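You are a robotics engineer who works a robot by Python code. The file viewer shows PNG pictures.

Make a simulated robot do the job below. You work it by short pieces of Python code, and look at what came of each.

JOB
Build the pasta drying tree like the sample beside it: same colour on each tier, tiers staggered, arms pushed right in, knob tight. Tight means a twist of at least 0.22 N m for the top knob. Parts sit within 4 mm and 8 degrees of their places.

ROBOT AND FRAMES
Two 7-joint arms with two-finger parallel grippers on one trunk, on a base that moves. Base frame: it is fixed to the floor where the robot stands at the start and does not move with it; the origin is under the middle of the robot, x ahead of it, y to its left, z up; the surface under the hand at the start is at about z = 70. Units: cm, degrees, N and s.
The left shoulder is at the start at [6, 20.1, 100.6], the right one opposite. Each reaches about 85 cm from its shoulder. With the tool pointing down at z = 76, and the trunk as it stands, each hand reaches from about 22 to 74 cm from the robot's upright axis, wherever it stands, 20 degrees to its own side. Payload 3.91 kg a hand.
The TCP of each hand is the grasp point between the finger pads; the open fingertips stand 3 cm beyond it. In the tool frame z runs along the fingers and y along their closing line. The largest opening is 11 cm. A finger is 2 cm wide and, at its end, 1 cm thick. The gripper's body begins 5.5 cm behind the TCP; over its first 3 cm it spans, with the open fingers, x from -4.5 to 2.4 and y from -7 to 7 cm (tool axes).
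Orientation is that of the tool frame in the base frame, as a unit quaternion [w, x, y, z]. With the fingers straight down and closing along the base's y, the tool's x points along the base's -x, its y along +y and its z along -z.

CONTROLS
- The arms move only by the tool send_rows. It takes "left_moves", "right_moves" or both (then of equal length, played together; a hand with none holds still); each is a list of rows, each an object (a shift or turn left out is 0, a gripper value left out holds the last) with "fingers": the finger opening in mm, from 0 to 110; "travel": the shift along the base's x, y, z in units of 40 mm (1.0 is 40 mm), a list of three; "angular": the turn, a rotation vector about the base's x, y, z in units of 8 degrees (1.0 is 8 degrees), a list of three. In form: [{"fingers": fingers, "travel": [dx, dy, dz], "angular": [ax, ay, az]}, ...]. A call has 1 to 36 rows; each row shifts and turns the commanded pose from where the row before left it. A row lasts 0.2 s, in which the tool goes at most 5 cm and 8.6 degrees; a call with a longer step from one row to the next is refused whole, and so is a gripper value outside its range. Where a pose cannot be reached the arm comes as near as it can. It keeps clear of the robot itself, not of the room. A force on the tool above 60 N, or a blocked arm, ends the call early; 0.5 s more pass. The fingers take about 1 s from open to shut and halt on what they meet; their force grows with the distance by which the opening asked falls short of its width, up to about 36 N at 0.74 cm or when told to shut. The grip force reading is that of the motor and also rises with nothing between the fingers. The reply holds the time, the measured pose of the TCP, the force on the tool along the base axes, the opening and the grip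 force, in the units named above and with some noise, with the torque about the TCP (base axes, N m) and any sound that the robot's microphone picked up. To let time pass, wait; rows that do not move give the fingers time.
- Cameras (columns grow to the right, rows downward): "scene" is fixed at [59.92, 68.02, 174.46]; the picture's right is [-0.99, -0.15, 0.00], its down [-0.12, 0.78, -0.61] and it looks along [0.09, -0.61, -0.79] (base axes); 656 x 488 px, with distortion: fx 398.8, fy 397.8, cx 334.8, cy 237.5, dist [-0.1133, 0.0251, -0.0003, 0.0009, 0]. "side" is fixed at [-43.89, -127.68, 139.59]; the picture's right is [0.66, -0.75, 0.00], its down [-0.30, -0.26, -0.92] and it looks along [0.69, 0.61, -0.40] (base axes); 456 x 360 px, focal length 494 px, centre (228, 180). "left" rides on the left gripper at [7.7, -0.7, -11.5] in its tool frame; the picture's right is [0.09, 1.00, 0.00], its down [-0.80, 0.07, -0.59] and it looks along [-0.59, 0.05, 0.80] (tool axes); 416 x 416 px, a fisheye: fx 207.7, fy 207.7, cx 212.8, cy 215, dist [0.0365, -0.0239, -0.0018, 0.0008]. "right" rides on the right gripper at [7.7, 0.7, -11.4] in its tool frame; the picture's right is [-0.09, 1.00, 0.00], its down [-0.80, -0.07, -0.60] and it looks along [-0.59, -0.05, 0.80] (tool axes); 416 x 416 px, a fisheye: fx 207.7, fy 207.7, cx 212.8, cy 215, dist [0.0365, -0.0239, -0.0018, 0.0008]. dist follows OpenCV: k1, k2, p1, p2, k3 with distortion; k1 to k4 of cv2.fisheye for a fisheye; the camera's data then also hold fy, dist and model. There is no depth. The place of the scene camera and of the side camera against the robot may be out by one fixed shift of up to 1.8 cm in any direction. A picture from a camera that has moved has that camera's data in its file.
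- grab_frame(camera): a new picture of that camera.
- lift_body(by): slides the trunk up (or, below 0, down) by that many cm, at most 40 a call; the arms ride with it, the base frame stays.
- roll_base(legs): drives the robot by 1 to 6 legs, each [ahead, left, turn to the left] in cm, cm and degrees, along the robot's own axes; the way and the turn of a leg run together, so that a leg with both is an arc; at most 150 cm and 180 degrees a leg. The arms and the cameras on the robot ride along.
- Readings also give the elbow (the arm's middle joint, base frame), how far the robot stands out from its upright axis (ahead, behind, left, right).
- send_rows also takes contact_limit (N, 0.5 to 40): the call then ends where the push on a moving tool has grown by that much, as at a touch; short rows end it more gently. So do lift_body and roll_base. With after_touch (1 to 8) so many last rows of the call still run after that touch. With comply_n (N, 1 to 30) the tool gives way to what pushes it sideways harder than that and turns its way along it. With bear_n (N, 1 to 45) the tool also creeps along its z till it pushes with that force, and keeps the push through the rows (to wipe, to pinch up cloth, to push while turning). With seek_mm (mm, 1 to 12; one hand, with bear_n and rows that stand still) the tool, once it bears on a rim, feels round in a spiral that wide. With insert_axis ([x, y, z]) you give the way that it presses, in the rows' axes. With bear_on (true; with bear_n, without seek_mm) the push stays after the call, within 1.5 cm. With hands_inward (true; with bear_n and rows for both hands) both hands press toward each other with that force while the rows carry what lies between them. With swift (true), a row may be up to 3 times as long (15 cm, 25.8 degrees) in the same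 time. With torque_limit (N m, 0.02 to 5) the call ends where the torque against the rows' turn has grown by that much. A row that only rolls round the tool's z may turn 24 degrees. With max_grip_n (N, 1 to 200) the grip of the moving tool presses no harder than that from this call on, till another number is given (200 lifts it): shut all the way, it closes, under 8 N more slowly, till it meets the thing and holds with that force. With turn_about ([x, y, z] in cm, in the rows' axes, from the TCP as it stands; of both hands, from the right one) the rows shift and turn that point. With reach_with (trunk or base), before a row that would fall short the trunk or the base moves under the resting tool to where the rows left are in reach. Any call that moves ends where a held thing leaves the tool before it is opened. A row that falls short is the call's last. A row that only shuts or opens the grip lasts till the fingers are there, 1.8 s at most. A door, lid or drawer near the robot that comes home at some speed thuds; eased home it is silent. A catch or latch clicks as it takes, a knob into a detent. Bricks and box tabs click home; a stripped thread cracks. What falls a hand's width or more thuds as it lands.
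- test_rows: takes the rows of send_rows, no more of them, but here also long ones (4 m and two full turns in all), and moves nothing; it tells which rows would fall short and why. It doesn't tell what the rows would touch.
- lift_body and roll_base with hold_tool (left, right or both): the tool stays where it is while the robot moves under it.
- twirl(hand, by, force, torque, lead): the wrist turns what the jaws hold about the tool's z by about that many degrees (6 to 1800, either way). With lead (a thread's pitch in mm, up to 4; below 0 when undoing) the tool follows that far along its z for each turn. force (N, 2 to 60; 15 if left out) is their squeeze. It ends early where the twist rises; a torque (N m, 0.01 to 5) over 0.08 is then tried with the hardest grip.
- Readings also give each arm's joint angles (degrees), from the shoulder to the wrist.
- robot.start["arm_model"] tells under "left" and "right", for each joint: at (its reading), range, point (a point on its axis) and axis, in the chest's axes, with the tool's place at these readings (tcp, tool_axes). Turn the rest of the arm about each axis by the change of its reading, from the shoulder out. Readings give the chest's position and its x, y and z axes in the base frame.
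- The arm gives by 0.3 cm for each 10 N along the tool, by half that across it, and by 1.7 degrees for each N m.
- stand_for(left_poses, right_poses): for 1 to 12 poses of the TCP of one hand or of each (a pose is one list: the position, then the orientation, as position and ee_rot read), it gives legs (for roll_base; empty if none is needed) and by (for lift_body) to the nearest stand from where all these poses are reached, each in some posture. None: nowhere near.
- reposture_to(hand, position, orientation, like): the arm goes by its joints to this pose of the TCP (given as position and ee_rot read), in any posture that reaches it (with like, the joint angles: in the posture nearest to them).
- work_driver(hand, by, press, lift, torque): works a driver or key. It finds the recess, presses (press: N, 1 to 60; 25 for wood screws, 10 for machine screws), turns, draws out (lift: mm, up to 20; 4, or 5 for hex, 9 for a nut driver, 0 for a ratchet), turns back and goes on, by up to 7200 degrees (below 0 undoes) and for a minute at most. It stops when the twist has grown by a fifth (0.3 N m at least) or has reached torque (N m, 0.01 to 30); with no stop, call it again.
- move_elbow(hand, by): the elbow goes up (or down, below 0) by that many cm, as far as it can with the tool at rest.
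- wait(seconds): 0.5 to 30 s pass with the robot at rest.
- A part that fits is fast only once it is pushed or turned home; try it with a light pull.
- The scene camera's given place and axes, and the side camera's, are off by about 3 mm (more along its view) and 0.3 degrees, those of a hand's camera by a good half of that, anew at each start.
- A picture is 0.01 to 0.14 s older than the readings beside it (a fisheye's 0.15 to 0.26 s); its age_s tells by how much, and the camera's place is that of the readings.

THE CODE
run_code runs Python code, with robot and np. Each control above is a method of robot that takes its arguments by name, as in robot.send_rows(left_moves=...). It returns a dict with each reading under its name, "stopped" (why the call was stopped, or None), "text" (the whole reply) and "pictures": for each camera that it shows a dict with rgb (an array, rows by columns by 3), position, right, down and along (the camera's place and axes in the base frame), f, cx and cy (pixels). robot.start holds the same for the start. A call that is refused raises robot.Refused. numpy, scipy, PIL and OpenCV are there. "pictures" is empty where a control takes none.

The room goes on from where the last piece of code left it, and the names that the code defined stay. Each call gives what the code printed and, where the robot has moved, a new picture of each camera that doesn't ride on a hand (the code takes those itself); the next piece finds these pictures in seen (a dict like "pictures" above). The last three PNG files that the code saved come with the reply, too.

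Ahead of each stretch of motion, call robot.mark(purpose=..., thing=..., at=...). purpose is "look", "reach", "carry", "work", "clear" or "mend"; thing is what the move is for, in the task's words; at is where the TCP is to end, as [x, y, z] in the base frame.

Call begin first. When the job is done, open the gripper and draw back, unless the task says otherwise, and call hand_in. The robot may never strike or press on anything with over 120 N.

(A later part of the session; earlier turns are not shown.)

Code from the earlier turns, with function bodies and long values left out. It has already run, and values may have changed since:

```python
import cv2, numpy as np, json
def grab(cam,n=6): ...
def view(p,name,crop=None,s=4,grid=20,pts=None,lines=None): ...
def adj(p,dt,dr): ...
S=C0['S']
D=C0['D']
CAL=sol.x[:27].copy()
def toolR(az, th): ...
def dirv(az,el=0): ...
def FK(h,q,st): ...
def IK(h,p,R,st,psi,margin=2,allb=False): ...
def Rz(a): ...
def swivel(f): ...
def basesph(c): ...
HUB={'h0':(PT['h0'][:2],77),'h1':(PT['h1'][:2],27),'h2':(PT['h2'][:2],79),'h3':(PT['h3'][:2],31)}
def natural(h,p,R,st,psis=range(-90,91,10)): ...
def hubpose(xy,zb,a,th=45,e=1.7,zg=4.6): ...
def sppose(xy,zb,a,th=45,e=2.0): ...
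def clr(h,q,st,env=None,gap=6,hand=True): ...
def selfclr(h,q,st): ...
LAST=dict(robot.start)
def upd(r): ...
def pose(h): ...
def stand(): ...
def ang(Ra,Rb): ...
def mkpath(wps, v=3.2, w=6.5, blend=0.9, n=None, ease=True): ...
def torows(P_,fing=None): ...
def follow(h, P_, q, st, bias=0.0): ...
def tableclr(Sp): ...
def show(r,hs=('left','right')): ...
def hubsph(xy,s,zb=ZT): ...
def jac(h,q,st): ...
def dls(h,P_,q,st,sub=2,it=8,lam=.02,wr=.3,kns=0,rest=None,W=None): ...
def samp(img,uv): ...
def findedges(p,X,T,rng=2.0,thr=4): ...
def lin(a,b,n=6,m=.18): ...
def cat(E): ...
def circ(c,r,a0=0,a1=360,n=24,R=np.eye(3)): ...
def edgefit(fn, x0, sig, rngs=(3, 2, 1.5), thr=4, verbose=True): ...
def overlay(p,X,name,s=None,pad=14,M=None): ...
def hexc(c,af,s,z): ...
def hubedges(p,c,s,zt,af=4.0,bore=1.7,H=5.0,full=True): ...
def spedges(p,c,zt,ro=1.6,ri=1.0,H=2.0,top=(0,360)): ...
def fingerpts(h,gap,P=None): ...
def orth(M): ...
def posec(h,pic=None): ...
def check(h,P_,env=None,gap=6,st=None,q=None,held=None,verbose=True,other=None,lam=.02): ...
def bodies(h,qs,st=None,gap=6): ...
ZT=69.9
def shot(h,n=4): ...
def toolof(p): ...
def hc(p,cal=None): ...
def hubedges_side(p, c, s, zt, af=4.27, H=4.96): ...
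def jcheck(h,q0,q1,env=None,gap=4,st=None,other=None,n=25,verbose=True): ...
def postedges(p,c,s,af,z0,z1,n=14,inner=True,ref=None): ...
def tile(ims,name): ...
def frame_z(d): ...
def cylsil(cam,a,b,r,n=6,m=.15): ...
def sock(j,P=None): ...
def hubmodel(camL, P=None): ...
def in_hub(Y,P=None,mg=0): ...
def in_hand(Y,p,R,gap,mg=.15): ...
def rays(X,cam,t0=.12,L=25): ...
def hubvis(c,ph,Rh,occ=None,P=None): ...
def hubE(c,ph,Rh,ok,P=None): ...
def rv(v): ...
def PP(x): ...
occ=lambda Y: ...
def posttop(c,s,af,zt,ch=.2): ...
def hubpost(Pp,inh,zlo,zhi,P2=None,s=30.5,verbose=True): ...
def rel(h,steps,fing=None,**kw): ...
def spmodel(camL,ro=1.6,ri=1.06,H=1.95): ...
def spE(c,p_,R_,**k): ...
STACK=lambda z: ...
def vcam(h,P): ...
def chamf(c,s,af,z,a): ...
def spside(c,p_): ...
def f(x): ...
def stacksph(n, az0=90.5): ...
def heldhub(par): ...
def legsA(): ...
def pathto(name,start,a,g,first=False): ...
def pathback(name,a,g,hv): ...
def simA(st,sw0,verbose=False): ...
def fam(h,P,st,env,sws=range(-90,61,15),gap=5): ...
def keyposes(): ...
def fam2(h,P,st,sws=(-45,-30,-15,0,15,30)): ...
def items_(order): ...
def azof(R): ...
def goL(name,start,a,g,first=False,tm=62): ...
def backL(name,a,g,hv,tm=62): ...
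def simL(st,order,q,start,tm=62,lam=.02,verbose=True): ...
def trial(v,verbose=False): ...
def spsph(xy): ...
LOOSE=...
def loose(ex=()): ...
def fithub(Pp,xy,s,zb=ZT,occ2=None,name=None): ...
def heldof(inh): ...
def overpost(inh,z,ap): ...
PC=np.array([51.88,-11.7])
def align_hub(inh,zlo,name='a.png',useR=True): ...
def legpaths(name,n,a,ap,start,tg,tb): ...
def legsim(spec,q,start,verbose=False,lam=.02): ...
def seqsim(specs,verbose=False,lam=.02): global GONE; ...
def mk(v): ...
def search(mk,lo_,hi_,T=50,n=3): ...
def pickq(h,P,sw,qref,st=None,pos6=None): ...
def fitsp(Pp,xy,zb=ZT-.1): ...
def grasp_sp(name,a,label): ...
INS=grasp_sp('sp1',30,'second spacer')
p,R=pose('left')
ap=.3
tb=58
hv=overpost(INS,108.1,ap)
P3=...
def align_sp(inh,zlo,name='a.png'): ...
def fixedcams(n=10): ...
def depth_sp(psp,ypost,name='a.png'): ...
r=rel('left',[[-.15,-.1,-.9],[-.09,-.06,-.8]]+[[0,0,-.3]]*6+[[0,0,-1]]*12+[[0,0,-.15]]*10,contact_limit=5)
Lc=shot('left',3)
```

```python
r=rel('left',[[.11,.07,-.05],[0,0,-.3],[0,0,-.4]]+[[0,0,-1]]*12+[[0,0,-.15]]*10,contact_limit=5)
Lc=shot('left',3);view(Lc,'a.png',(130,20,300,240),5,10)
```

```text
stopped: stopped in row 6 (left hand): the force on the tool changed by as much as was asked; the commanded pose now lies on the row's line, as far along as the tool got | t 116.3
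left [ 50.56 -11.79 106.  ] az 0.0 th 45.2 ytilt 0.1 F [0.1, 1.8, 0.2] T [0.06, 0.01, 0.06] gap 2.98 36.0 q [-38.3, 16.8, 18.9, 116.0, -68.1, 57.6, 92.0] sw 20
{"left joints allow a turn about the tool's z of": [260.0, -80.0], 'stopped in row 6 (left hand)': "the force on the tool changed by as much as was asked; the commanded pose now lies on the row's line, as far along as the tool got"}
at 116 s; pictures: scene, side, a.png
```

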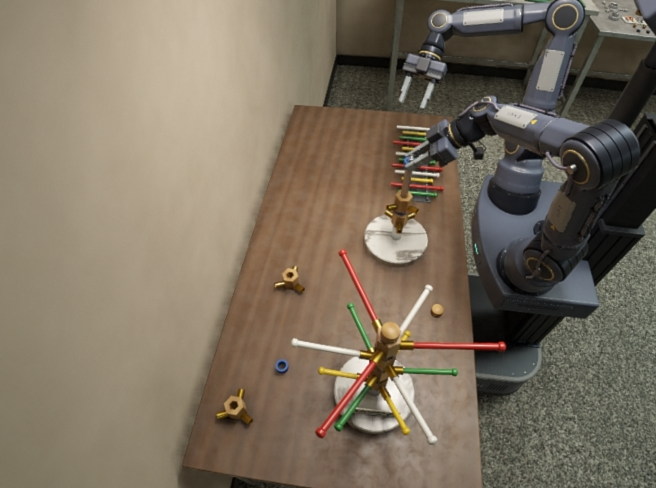

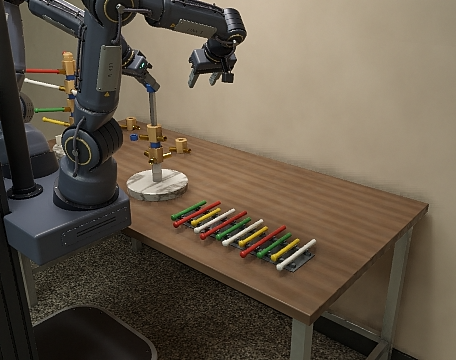

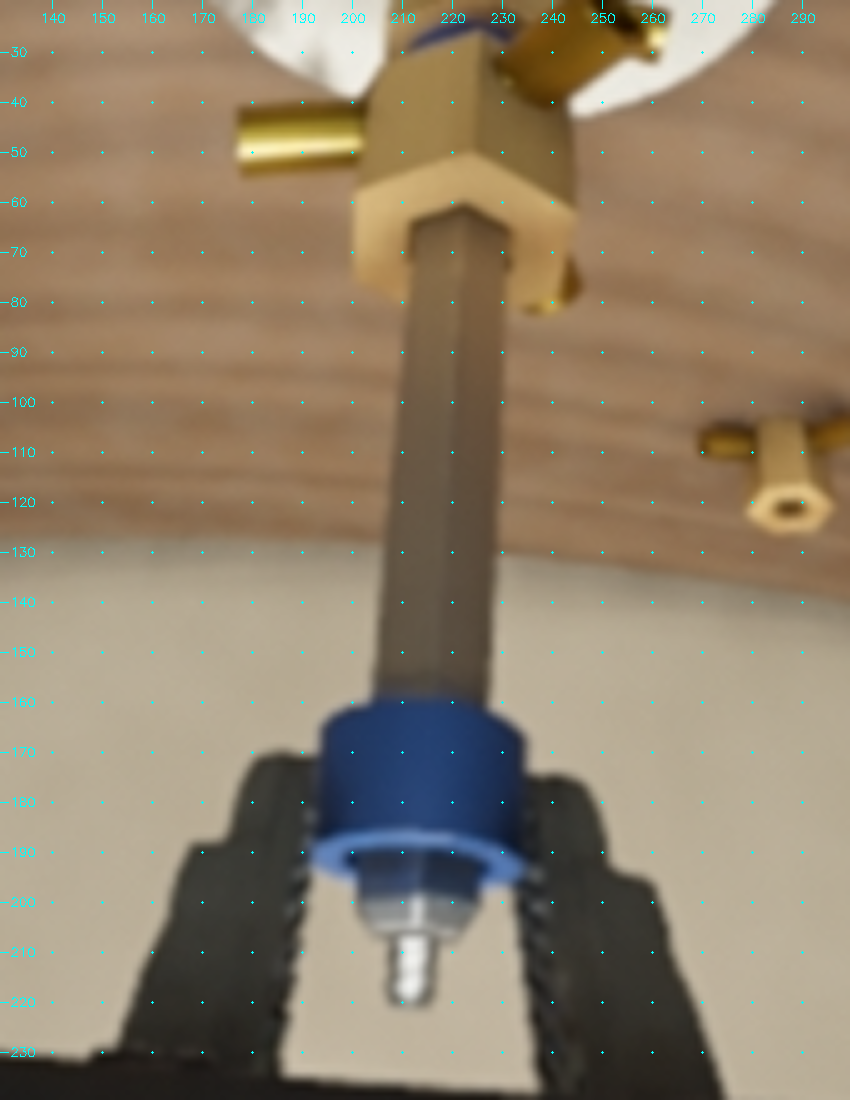

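```python
r=rel('left',[[0,.1,-.3]]+[[0,0,-1]]*10+[[0,0,-.15]]*10,contact_limit=7)
Lc=shot('left',3);view(Lc,'a.png',(130,20,300,240),5,10)
```

```text
stopped: stopped in row 18 (left hand): the force on the tool changed by as much as was asked; the commanded pose now lies on the row's line, as far along as the tool got | t 122.5
left [ 50.44 -11.76  95.16] az -0.0 th 45.2 ytilt 0.0 F [0.8, -0.7, -0.3] T [-0.02, 0.03, -0.03] gap 2.98 36.7 q [-38.8, 29.1, 13.3, 126.2, -89.2, 50.3, 118.3] sw 20
{"left joints allow a turn about the tool's z of": [290.0, -50.0], 'stopped in row 18 (left hand)': "the force on the tool changed by as much as was asked; the commanded pose now lies on the row's line, as far along as the tool got"}
at 122 s; pictures: scene, side, a.png
```

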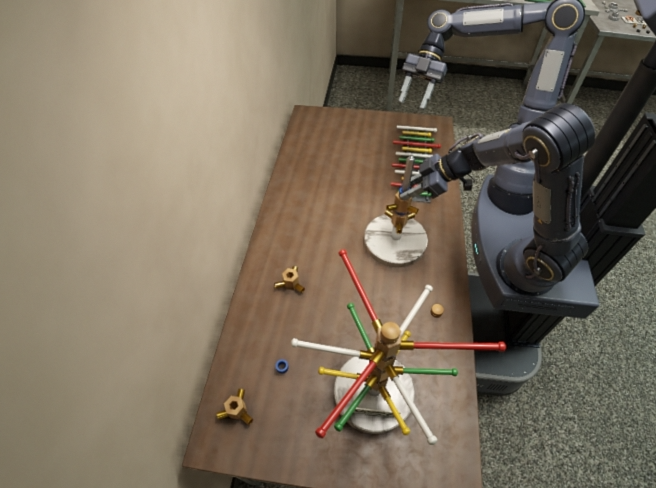

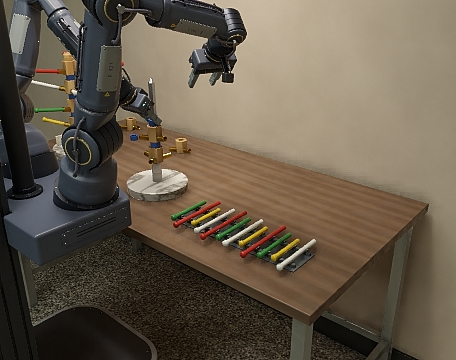

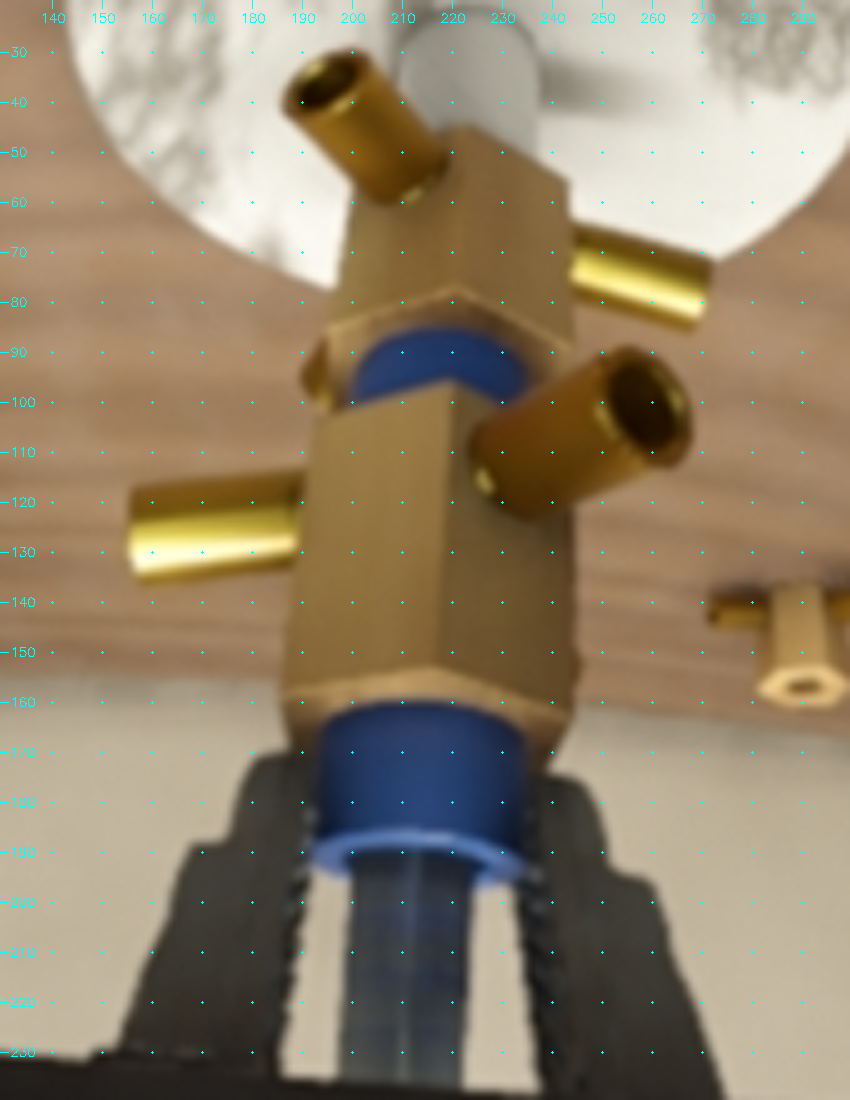

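```python
GONE=[];a=HUB['h1'][1]+30
for tg in(50,60,70):
    for lam in(.01,.05): legsim(('h1',2,a,.3,tg,58),LAST['left_joint angles'],pose('left'),True,lam)
p,R=pose('left');g=hubpose(HUB['h1'][0],ZT-.1,a);pre=(g[0]-3.8*dirv(a)+[0,0,5.5],g[1])
for w1,az in(([50,3,103],0),([58,4,101],8)):
  Pr=mkpath([(p,R),(p+[-5.5,0,4],toolR(0,48)),(np.array([45,-4,102.]),toolR(0,53)),(np.array([50,2.9,103.]),toolR(0,55)),(np.array(w1,float),toolR(az,55))]);qs,o=check('left',Pr,gap=6.2);q1=qs[-1]
  for sw in(10,20,30):
    q2=pickq('left',pre,sw,q1);jcheck('left',q1,q2,gap=6,n=15);check('left',mkpath([pre,g],v=2)+mkpath(backL('h1',a,g,hubpose(PC,108.3,.3),58))[1:]+mkpath([hubpose(PC,108.3,.3),hubpose(PC,93.9,.3)])[1:],q=q2)
```

```text
('h1', 2, np.float64(57.82693196043861), 0.3, 50, 58) arm 4.7@14 hand 10.4 self 8.4 q6 41@8 lim 17 q2min 2 n [21, 6, 21, 7] sw [20. 12. 19.] qg [-13.  80.  -8.  50. -69.  58. 110.] qlo [-40.  23.  14. 122. -79.  52. 106.]
    ('h1', 2, np.float64(57.82693196043861), 0.3, 50, 58) arm 4.7@14 hand 10.4 self 8.4 q6 41@8 lim 17 q2min 2 n [21, 6, 21, 7] sw [20. 12. 19.] qg [-13.  80.  -8.  50. -69.  58. 110.] qlo [-40.  23.  14. 122. -79.  52. 106.]
    ('h1', 2, np.float64(57.82693196043861), 0.3, 60, 58) arm 4.9@36 hand 10.4 self 9.6 q6 45@8 lim 22 q2min 3 n [21, 6, 21, 7] sw [20.  7. 17.] qg [-15.  81. -13.  50. -64.  56. 109.] qlo [-45.  23.   8. 122. -77.  50. 105.]
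    ('h1', 2, np.float64(57.82693196043861), 0.3, 60, 58) arm 4.9@36 hand 10.4 self 9.6 q6 45@8 lim 22 q2min 3 n [21, 6, 21, 7] sw [20.  7. 17.] qg [-15.  81. -13.  50. -64.  56. 109.] qlo [-45.  23.   8. 122. -77.  50. 105.]
    ('h1', 2, np.float64(57.82693196043861), 0.3, 70, 58) arm 4.8@21 hand 10.4 self 10.9 q6 47@35 lim 24 q2min 6 n [21, 6, 21, 7] sw [20.  3. 15.] qg [-17.  81. -16.  50. -60.  55. 108.] qlo [-49.  23.   3. 122. -76.  48. 105.]
    ('h1', 2, np.float64(57.82693196043861), 0.3, 70, 58) arm 4.8@21 hand 10.4 self 10.9 q6 47@35 lim 24 q2min 6 n [21, 6, 21, 7] sw [20.  3. 15.] qg [-17.  81. -17.  50. -60.  55. 108.] qlo [-49.  23.   3. 122. -76.  48. 105.]
left n 10 arm/hand/table/self/other/q6/lim [10.1  1.2 22.5  9.6 12.3 43.1 21.6] at [ 0  0  0  7  0 10  6] sw [20. 23.] err 0.0 q [-22.  -2.   8. 126. -51.  43.  58.]
joint path arm/hand/table/self/other [ 5.7  4.5  8.5 10.7 14.3] [14  6 14  0  0] 
 [[50.0, 3.0, 103.0], [61.0, 3.0, 101.0], [70.0, 3.0, 94.0], [77.0, 4.0, 86.0]]
left n 34 arm/hand/table/self/other/q6/lim [ 4.9  1.5  3.  16.7 11.3 50.5 30. ] at [15 34  6 34 33 14 34] sw [10. 18.] err 0.0 q [-43.  23.  11. 122. -78.  51. 106.]
joint path arm/hand/table/self/other [ 5.7  4.2  8.5 10.7 14.3] [ 8  7 14  0  0] 
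 [[50.0, 3.0, 103.0], [61.0, 3.0, 101.0], [70.0, 3.0, 95.0], [77.0, 4.0, 86.0]]
left n 34 arm/hand/table/self/other/q6/lim [ 5.   1.5  3.  16.7 11.3 55.4 30. ] at [15 34  6 34 33 34 34] sw [20. 23.] err 0.0 q [-32.  24.  23. 122. -81.  55. 107.]
joint path arm/hand/table/self/other [ 5.1  3.8  8.5 10.7 14.3] [ 8  7 14  0  0] 
 [[50.0, 3.0, 103.0], [61.0, 2.0, 102.0], [71.0, 2.0, 96.0], [77.0, 3.0, 87.0]]
left n 34 arm/hand/table/self/other/q6/lim [ 5.   1.5  3.  16.7 11.3 60.6 30. ] at [15 34  6 34 33 34 34] sw [30. 29.] err 0.0 q [-22.  27.  35. 122. -84.  61. 107.]
left n 12 arm/hand/table/self/other/q6/lim [10.1  1.2 22.5  9.7 12.3 41.3 21.7] at [ 0  0  0  6  0 12  6] sw [20. 22.] err 0.0 q [-19.  12.   4. 115. -58.  41.  67.]
joint path arm/hand/table/self/other [ 5.7  6.   8.5 17.9 14.3] [14  5 14  0  0] 
 [[58.0, 4.0, 101.0], [66.0, 4.0, 97.0], [73.0, 5.0, 92.0], [77.0, 5.0, 85.0]]
left n 34 arm/hand/table/self/other/q6/lim [ 4.9  1.5  3.  16.7 11.3 50.5 30. ] at [15 34  6 34 33 14 34] sw [10. 18.] err 0.0 q [-43.  23.  11. 122. -78.  51. 106.]
joint path arm/hand/table/self/other [ 6.2  5.7  8.5 17.9 14.3] [ 6  5 14  0  0] 
 [[58.0, 4.0, 101.0], [66.0, 4.0, 98.0], [73.0, 4.0, 92.0], [78.0, 4.0, 85.0]]
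left n 34 arm/hand/table/self/other/q6/lim [ 5.   1.5  3.  16.7 11.3 55.4 30. ] at [15 34  6 34 33 34 34] sw [20. 23.] err 0.0 q [-32.  24.  23. 122. -81.  55. 107.]
joint path arm/hand/table/self/other [ 5.7  5.4  8.5 17.9 14.3] [ 6  5 14  0  0] 
 [[58.0, 4.0, 101.0], [66.0, 3.0, 98.0], [73.0, 3.0, 93.0], [78.0, 4.0, 85.0]]
left n 34 arm/hand/table/self/other/q6/lim [ 5.   1.5  3.  16.7 11.3 60.6 30. ] at [15 34  6 34 33 34 34] sw [30. 29.] err 0.0 q [-22.  27.  35. 122. -84.  61. 107.]
at 122 s; pictures: none, as the robot has not moved
```

```python
w,pre=goL('h1',pose('left'),a,g,False,56);P1=mkpath(w);qs,o=check('left',P1,gap=6.5);print(o[:,1])
def grasp_hub(name,par,label):
    La=shot('left');ph,s=fithub(La,*HUB[name],zb=ZT-.1,name='a.png');print(ph,s);a=s+par;g=hubpose(ph[:2],ZT-.1,a,e=1.85,zg=4.6)
    P2=mkpath([pose('left'),(g[0]-.6*dirv(a)+[0,0,2],g[1]),g],v=2);qs,o=check('left',P2,gap=7)
    if np.linalg.norm(ph[:2]-HUB[name][0])<.7 and o[:,0].min()>3:
        robot.mark(purpose='reach',thing=label,at=list(g[0]))
        r=upd(robot.send_rows(left_moves=torows(P2,62),contact_limit=8));show(r,['left']);print(g[0])
        if not r['stopped']:
            r=upd(robot.send_rows(left_moves=[{'fingers':0}]));show(r,['left'])
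            Lb=shot('left');view(Lb,'b.png',(130,100,300,250),6,10)
            pt,Rt=Lb['tcp'],toolof(Lb);phb,sb=fithub(Lb,ph[:2],azof(Rt)-par,ZT-.1);inh=(Rt.T@(phb-pt),Rt.T@Rz(sb));print(inh[0]);return inh
if o[:,0].min()>4 and o[3:,1].min()>2:
    robot.mark(purpose='clear',thing='second spacer',at=list(w[1][0]))
    r=upd(robot.send_rows(left_moves=[{'fingers':54}]))
    robot.mark(purpose='reach',thing='third hub',at=list(pre[0]))
    r=upd(robot.send_rows(left_moves=torows(P1,[None]*6+[68]*40)));show(r,['left'])
    INH=grasp_hub('h1',30,'third hub')
```

```text
left n 21 arm/hand/table/self/other/q6/lim [ 5.5  1.4  8.5  9.1 12.3 43.  20. ] at [14  0 21  7  0  8  6] sw [20. 10.] err 0.0 q [-20.  74. -10.  57. -65.  61. 111.]
[ 1.39  1.55  2.47  3.07  2.81  2.93  4.46  5.55  5.52  5.7   5.63  6.18  7.67  6.05  5.22  5.67  6.12  6.46  7.54  9.35 11.1  11.84]
stopped: None | t 128.0
left [78.9   4.27 81.01] az 58.0 th 44.5 ytilt 0.1 F [0.2, -0.4, -0.1] T [0.04, 0.0, 0.01] gap 6.8 0.0 q [-19.8, 73.6, -10.4, 57.7, -65.1, 60.8, 111.4] sw 9
{"left joints allow a turn about the tool's z of": [280.0, -110.0]}
fit [0.088, 0.015, 0.055, 0.289] sd [0.016, 0.027, 0.019, 0.183] n 131 / 139 mad px 0.30
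[81.74  8.5  69.85] 28.116121469597562
left n 6 arm/hand/table/self/other/q6/lim [ 5.4 10.4  3.1 30.5 14.3 57.1 37.2] at [0 6 6 6 0 6 6] sw [9. 9.] err 0.0 q [-14.  81. -11.  50. -66.  57. 109.]
stopped: None | t 131.2
left [81.07  7.25 75.71] az 58.1 th 44.8 ytilt -0.1 F [0.0, -0.5, 0.3] T [-0.01, 0.03, -0.03] gap 6.21 0.0 q [-14.7, 80.4, -11.7, 50.6, -65.5, 56.5, 110.0] sw 8
{"left joints allow a turn about the tool's z of": [280.0, -70.0]}
[81.05  7.39 75.71]
stopped: None | t 132.4
left [81.13  7.53 75.82] az 58.1 th 45.4 ytilt -0.0 F [-0.2, -1.2, 0.5] T [-0.01, 0.0, -0.01] gap 4.16 35.9 q [-14.4, 80.2, -11.5, 50.5, -65.2, 56.5, 109.5] sw 8
{'left_mean force': [-0.25, -0.02, 0.04], 'right_mean force': [0.13, -0.03, -0.14], "left joints allow a turn about the tool's z of": [280.0, -70.0]}
fit [0.034, 0.034, 0.121, 1.071] sd [0.009, 0.02, 0.009, 0.178] n 112 / 121 mad px 0.24
[ 3.29 -0.    5.04]
at 132 s; pictures: scene, side, a.png, b.png
```

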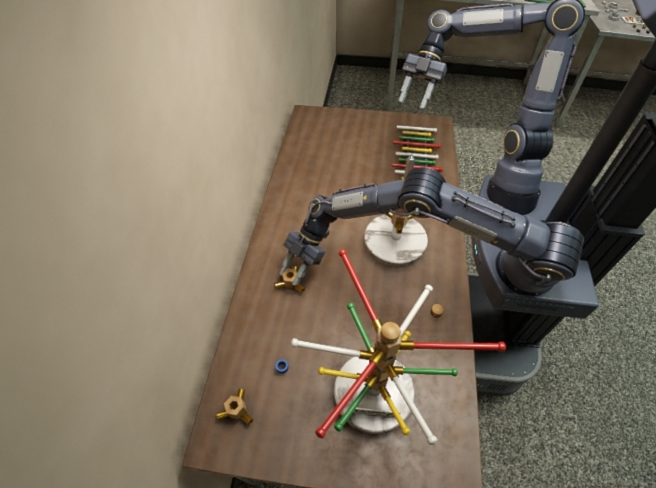

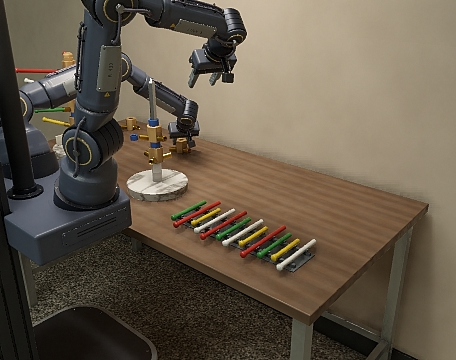

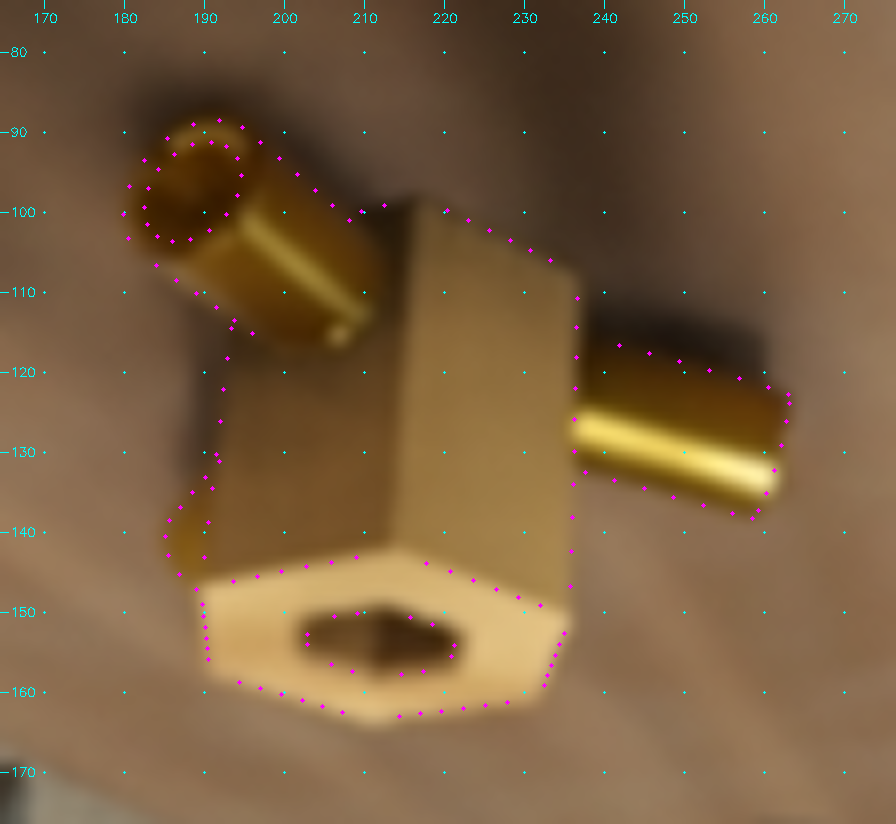

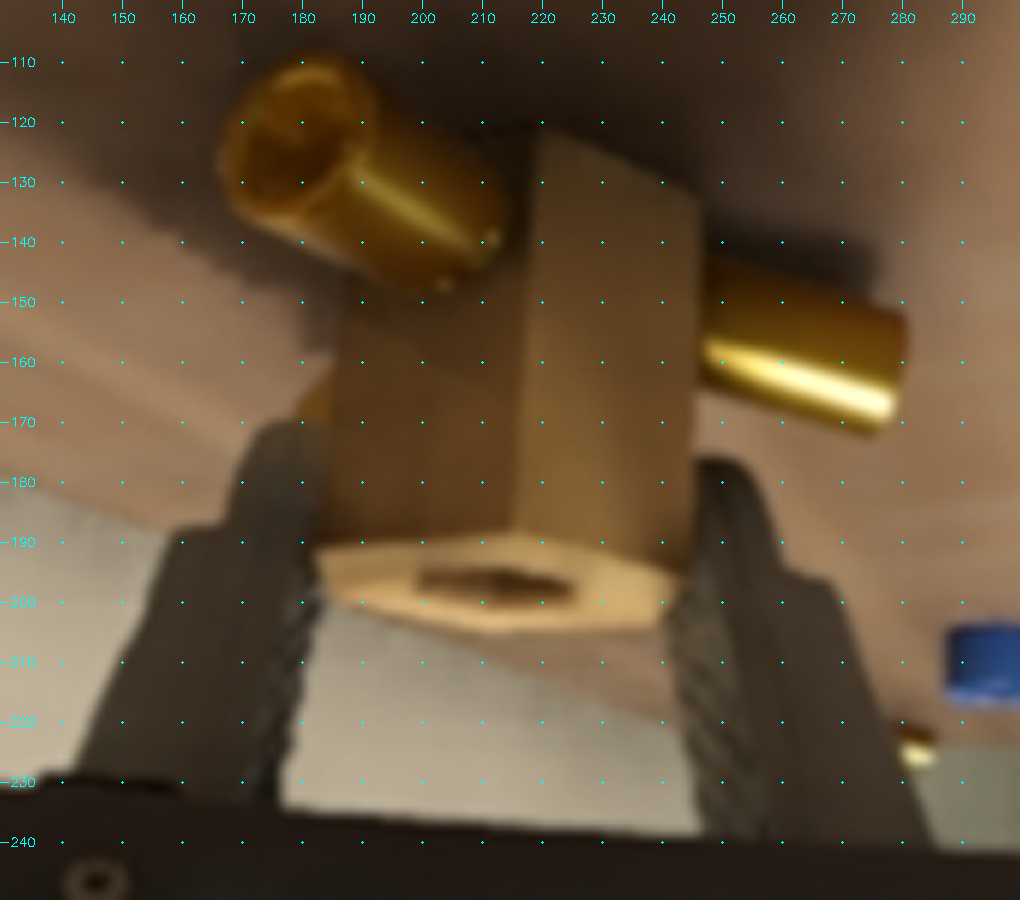

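```python
hv=overpost(INH,108.3,.3);P3=mkpath(backL('h1',58,pose('left'),hv,58));qs,o=check('left',P3,gap=4.2,held=heldof(INH));print(o[:,1])
if o[:,0].min()>4:
    robot.mark(purpose='carry',thing='third hub',at=list(hv[0]))
    r=upd(robot.send_rows(left_moves=torows(P3)));show(r,['left']);del LOOSE['h1']
    out=align_hub(INH,97,useR=False)
```

```text
left n 21 arm/hand/table/self/other/q6/lim [ 5.   0.6 -0.4 21.1 14.1 50.  37.8] at [ 9 21  0 17 21  8  0] sw [ 8. 19.] err 0.0 q [-44.  12.  15. 104. -57.  65.  77.]
[10.6  10.96 11.82 12.33  9.72  7.43  6.02  5.91  6.29  5.24  4.79  4.84  5.31  6.43  6.84  7.16  5.62  4.19  2.83  1.41  0.58  0.55]
stopped: None | t 137.0
left [ 50.51 -11.85 114.07] az 0.3 th 45.2 ytilt -0.1 F [0.4, -1.0, -2.0] T [0.0, 0.0, -0.01] gap 4.16 36.3 q [-44.0, 12.1, 15.0, 104.4, -57.3, 65.2, 76.7] sw 19
{"left joints allow a turn about the tool's z of": [250.0, -90.0]}
one hub bottom [ 51.66 -11.9  108.17] post [ 51.88 -11.7 ] post-hub [0.22 0.2 ] axis [-0.05  0.26] yaw -30.0 af 1.790
at 137 s; pictures: scene, side, a.png
```

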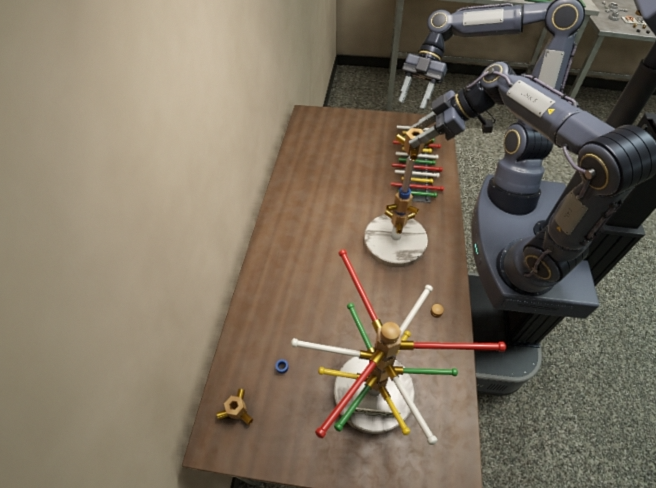

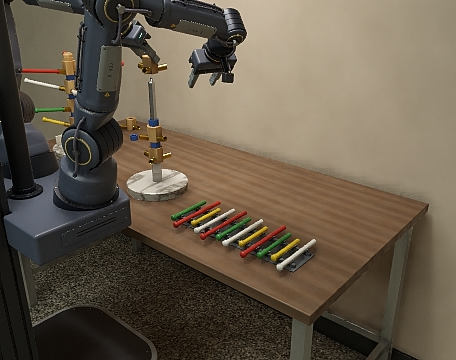

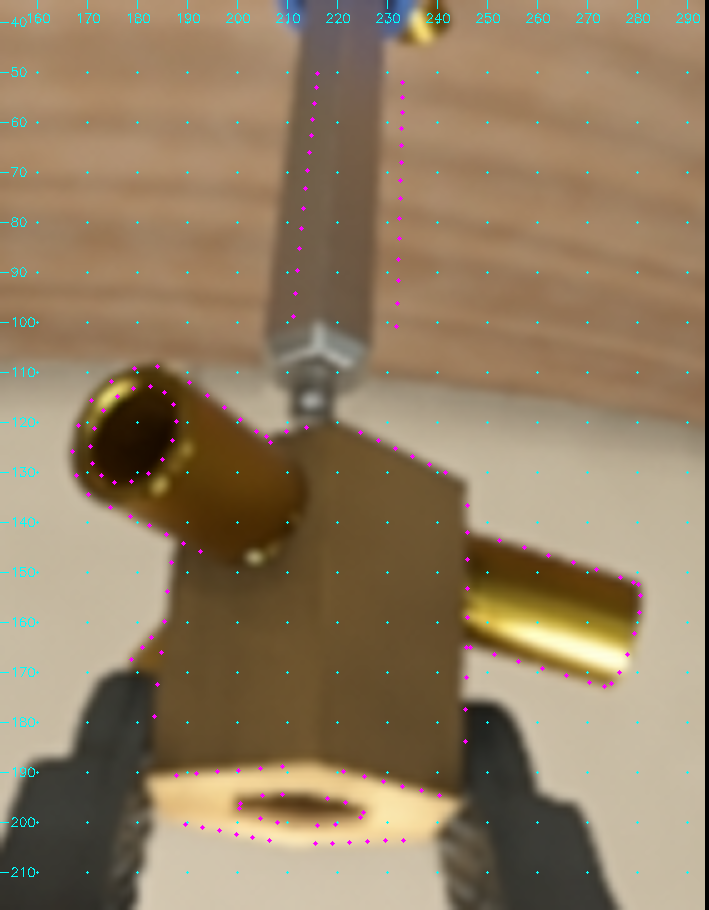

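```python
PCs=PC.copy();PC=np.array([51.85,-12.1]);out=align_hub(INH,97,useR=False);PC=PCs
S2,D2=fixedcams(8)
for nm,c in(('start',S),('now',S2)):
    x,M=edgefit(lambda x:[(c,*circ([x[0],x[1],72.9],x[2],-20,170,40))],[51.85,-11.9,10.1],[.5,.5,.3],rngs=(2,1.5,1))
for nm,c in(('start',D),('now',D2)):
    x,M=edgefit(lambda x:[(c,*circ([x[0],x[1],72.9],x[2],-140,-20,40))],[51.85,-11.9,10.1],[.5,.5,.02],rngs=(2,1.5,1))
print(posec('left')[0],pose('left')[0],FK('left',LAST['left_joint angles'],stand())['p'])
```

```text
one hub bottom [ 51.66 -11.9  108.17] post [ 51.59 -12.15] post-hub [-0.07 -0.25] axis [-0.05  0.27] yaw -30.0 af 1.790
fit [51.781, -11.633, 9.994] sd [0.03, 0.05, 0.036] n 39 / 40 mad px 0.10
fit [51.787, -11.648, 9.999] sd [0.03, 0.053, 0.038] n 40 / 40 mad px 0.10
fit [51.513, -11.859, 10.096] sd [0.051, 0.049, 0.02] n 40 / 40 mad px 0.18
fit [51.501, -11.856, 10.098] sd [0.048, 0.047, 0.02] n 40 / 40 mad px 0.10
[ 50.66 -11.89 114.21] [ 50.51 -11.85 114.07] [ 50.49 -11.82 114.22]
at 137 s; pictures: a.png
```

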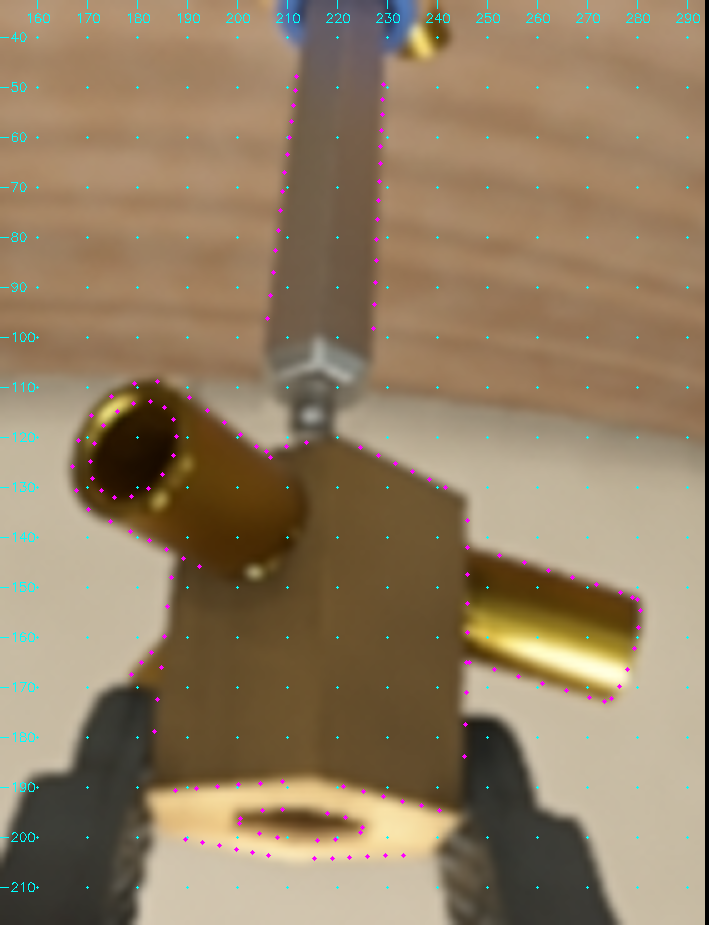

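```python
def depth_hub(ph,Rh,ypost,h='left',zlo=97,name='a.png'):
    S2,D2=fixedcams();ims=[];pt,Rt=pose(h);o=[]
    for c,nm in((S2,'scene'),(D2,'side')):
        ok=hubvis(c,ph,Rh,lambda Y:in_hand(Y,pt,Rt,4.2,.5));tg=hubmodel(Rh.T@(c['position']-ph))[2];ok&=~np.char.startswith(tg,'mi')
        def f(x): return [hubE(c,ph+[x[0],0,x[1]],Rh,ok),(c,*postedges(c,[x[2],ypost],30.3,x[3],zlo,104,inner=False))]
        x,M=edgefit(f,[0,0,ph[0],1.8],[.4,.3,.4,.1],rngs=(1.8,1.2,1),thr=3,verbose=False);print(nm,'post-hub x %.2f'%(x[2]-ph[0]-x[0]),x)
        F=f(x);ims.append(overlay(c,np.vstack([F[0][1],F[1][1]]),None,s=14,pad=8))
    tile(ims,name)
depth_hub(out[0][0],out[0][1],out[0][0][1]-.25)
```

```text
scene post-hub x 0.01 [ 0.18  0.35 51.85  1.76]
side post-hub x -0.31 [ 0.2   0.22 51.55  1.79]
at 137 s; pictures: a.png
```

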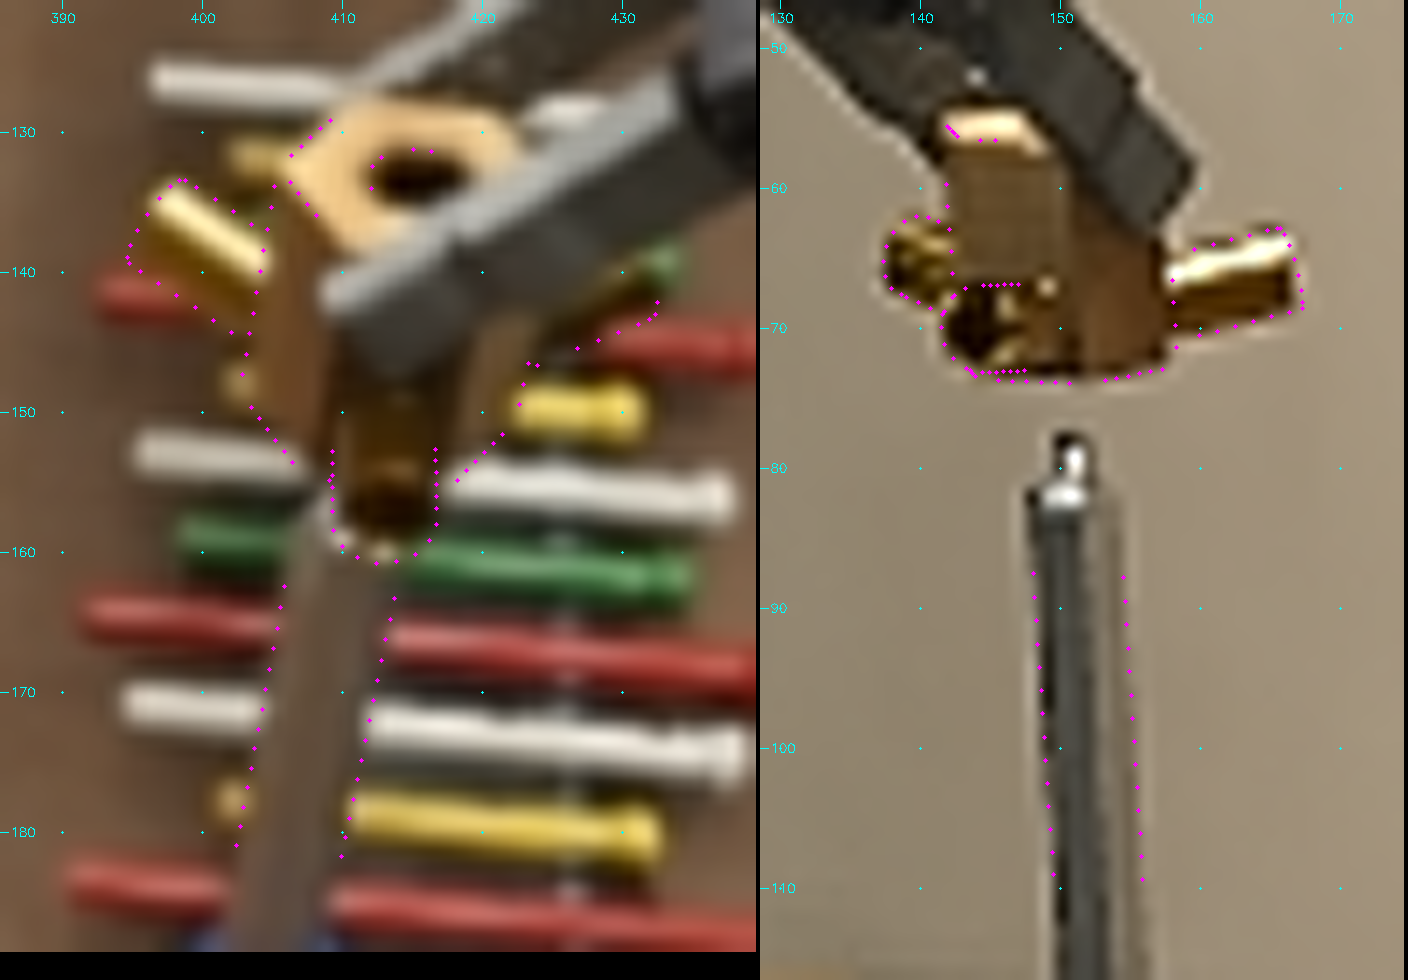

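```python
r=upd(robot.wait(seconds=0.6));show(r,['left'])
PC=np.array([51.8,-11.9]);out=align_hub(INH,97,useR=False);PC=PCs
```

```text
stopped: None | t 137.6
left [ 50.52 -11.83 114.05] az 0.3 th 44.8 ytilt -0.1 F [0.9, 0.8, -0.8] T [0.02, 0.03, 0.0] gap 4.16 36.0 q [-44.1, 12.1, 14.9, 104.7, -57.8, 65.1, 77.1] sw 19
{'left_mean force': [0.04, -0.07, -1.33], 'right_mean force': [0.09, 0.06, 0.17]}
one hub bottom [ 51.73 -11.87 108.16] post [ 51.84 -11.77] post-hub [0.11 0.1 ] axis [-0.54  0.18] yaw -30.0 af 1.790
at 138 s; pictures: scene, side, a.png
```

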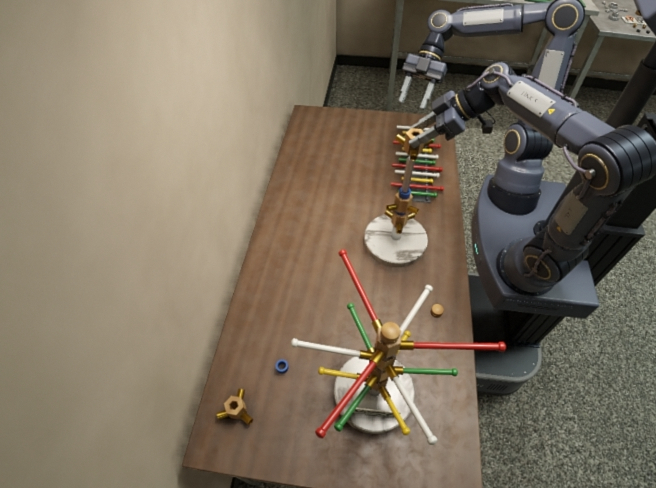

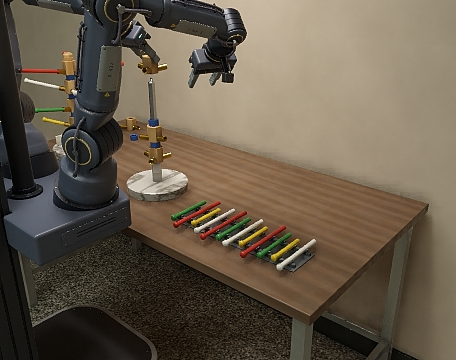

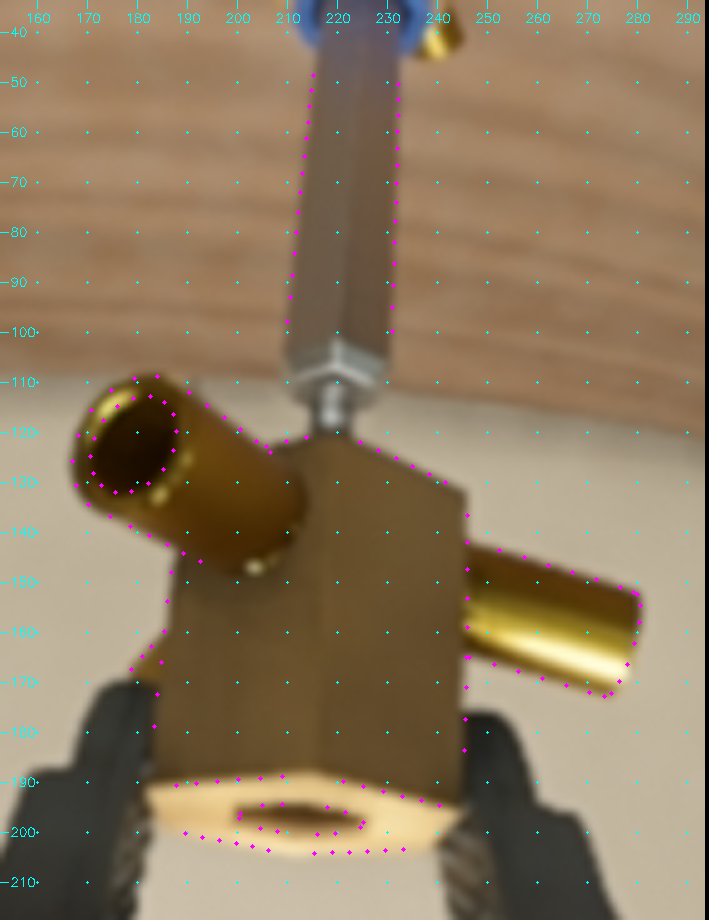

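```python
def settle(t=0.5): return upd(robot.wait(seconds=t))
robot.mark(purpose='carry',thing='third hub down the post',at=[50.65,-11.73,99.8])
r=rel('left',[[.13,.1,-1,0,.2,.2],[0,0,-1]]+[[0,0,-.3]]*6+[[0,0,-1]]*10+[[0,0,-.15]]*9,contact_limit=6)
settle();Lc=shot('left',3);view(Lc,'a.png',(130,20,300,240),5,10)
```

```text
stopped: stopped in row 8 (left hand): the force on the tool changed by as much as was asked; the commanded pose now lies on the row's line, as far along as the tool got | t 140.0
left [ 50.79 -11.73 111.1 ] az 0.7 th 44.8 ytilt -0.2 F [-0.1, -1.2, -1.3] T [-0.05, 0.04, 0.0] gap 4.16 35.2 q [-43.8, 13.4, 14.0, 109.0, -60.6, 61.8, 82.1] sw 18
{"left joints allow a turn about the tool's z of": [250.0, -90.0], 'stopped in row 8 (left hand)': "the force on the tool changed by as much as was asked; the commanded pose now lies on the row's line, as far along as the tool got"}
at 141 s; pictures: scene, side, a.png
```

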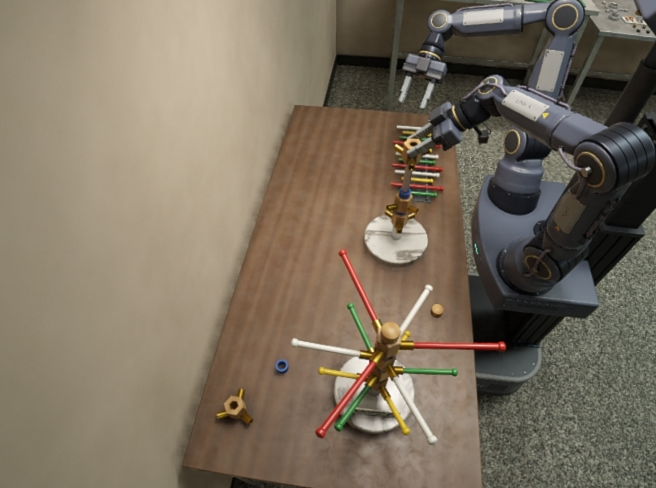

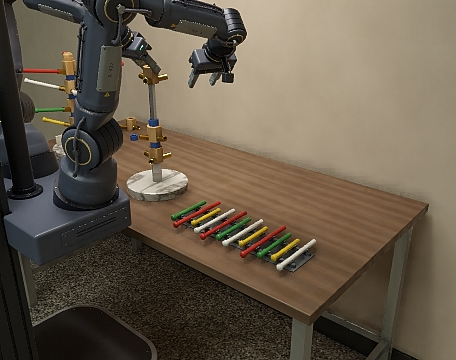

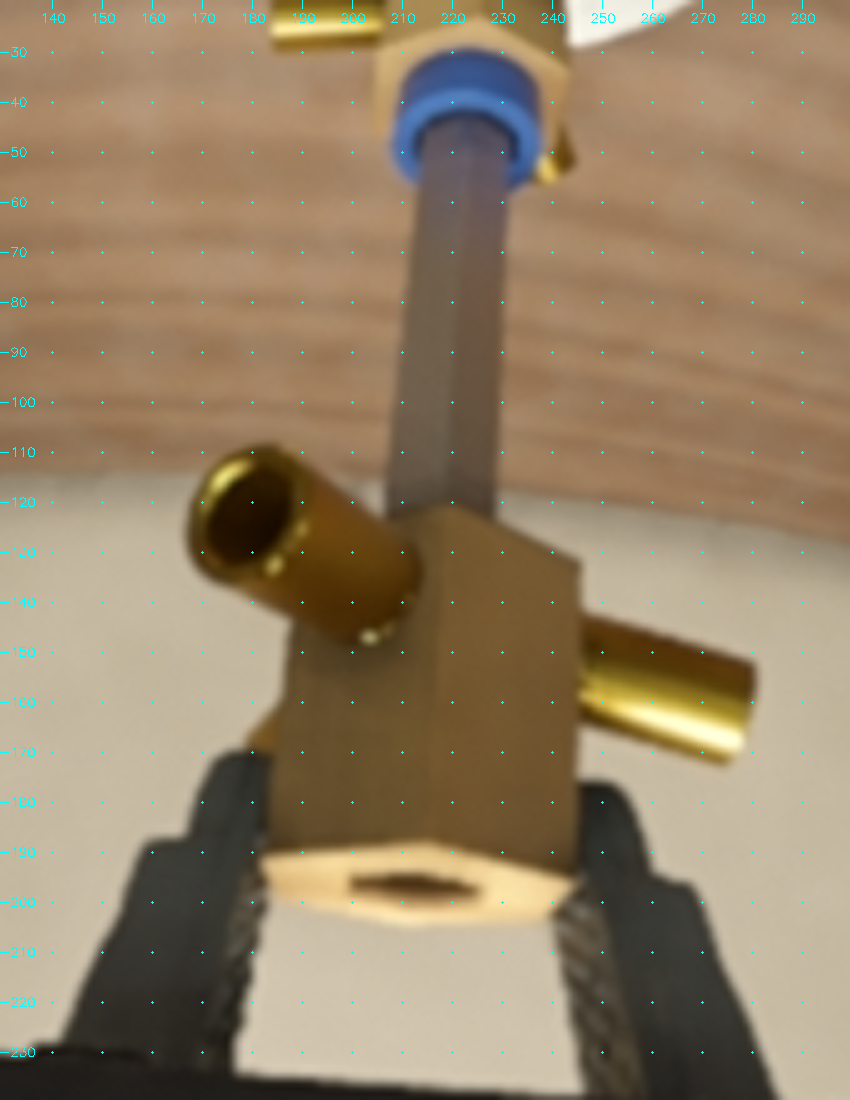

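```python
r=rel('left',[[-.07,-.06,-.05],[0,0,-.3],[0,0,-.4]]+[[0,0,-1]]*10+[[0,0,-.15]]*10,contact_limit=7)
settle();Lc=shot('left',3);view(Lc,'a.png',(130,20,300,240),5,10)
```

```text
stopped: stopped in row 21 (left hand): the force on the tool changed by as much as was asked; the commanded pose now lies on the row's line, as far along as the tool got | t 147.2
left [ 50.72 -11.81  99.84] az 0.7 th 45.0 ytilt -0.1 F [0.7, 0.0, -1.1] T [-0.03, 0.03, 0.02] gap 4.16 35.5 q [-43.8, 22.9, 9.5, 122.2, -77.8, 50.6, 106.1] sw 17
{"left joints allow a turn about the tool's z of": [280.0, -70.0], 'stopped in row 21 (left hand)': "the force on the tool changed by as much as was asked; the commanded pose now lies on the row's line, as far along as the tool got"}
at 148 s; pictures: scene, side, a.png
```

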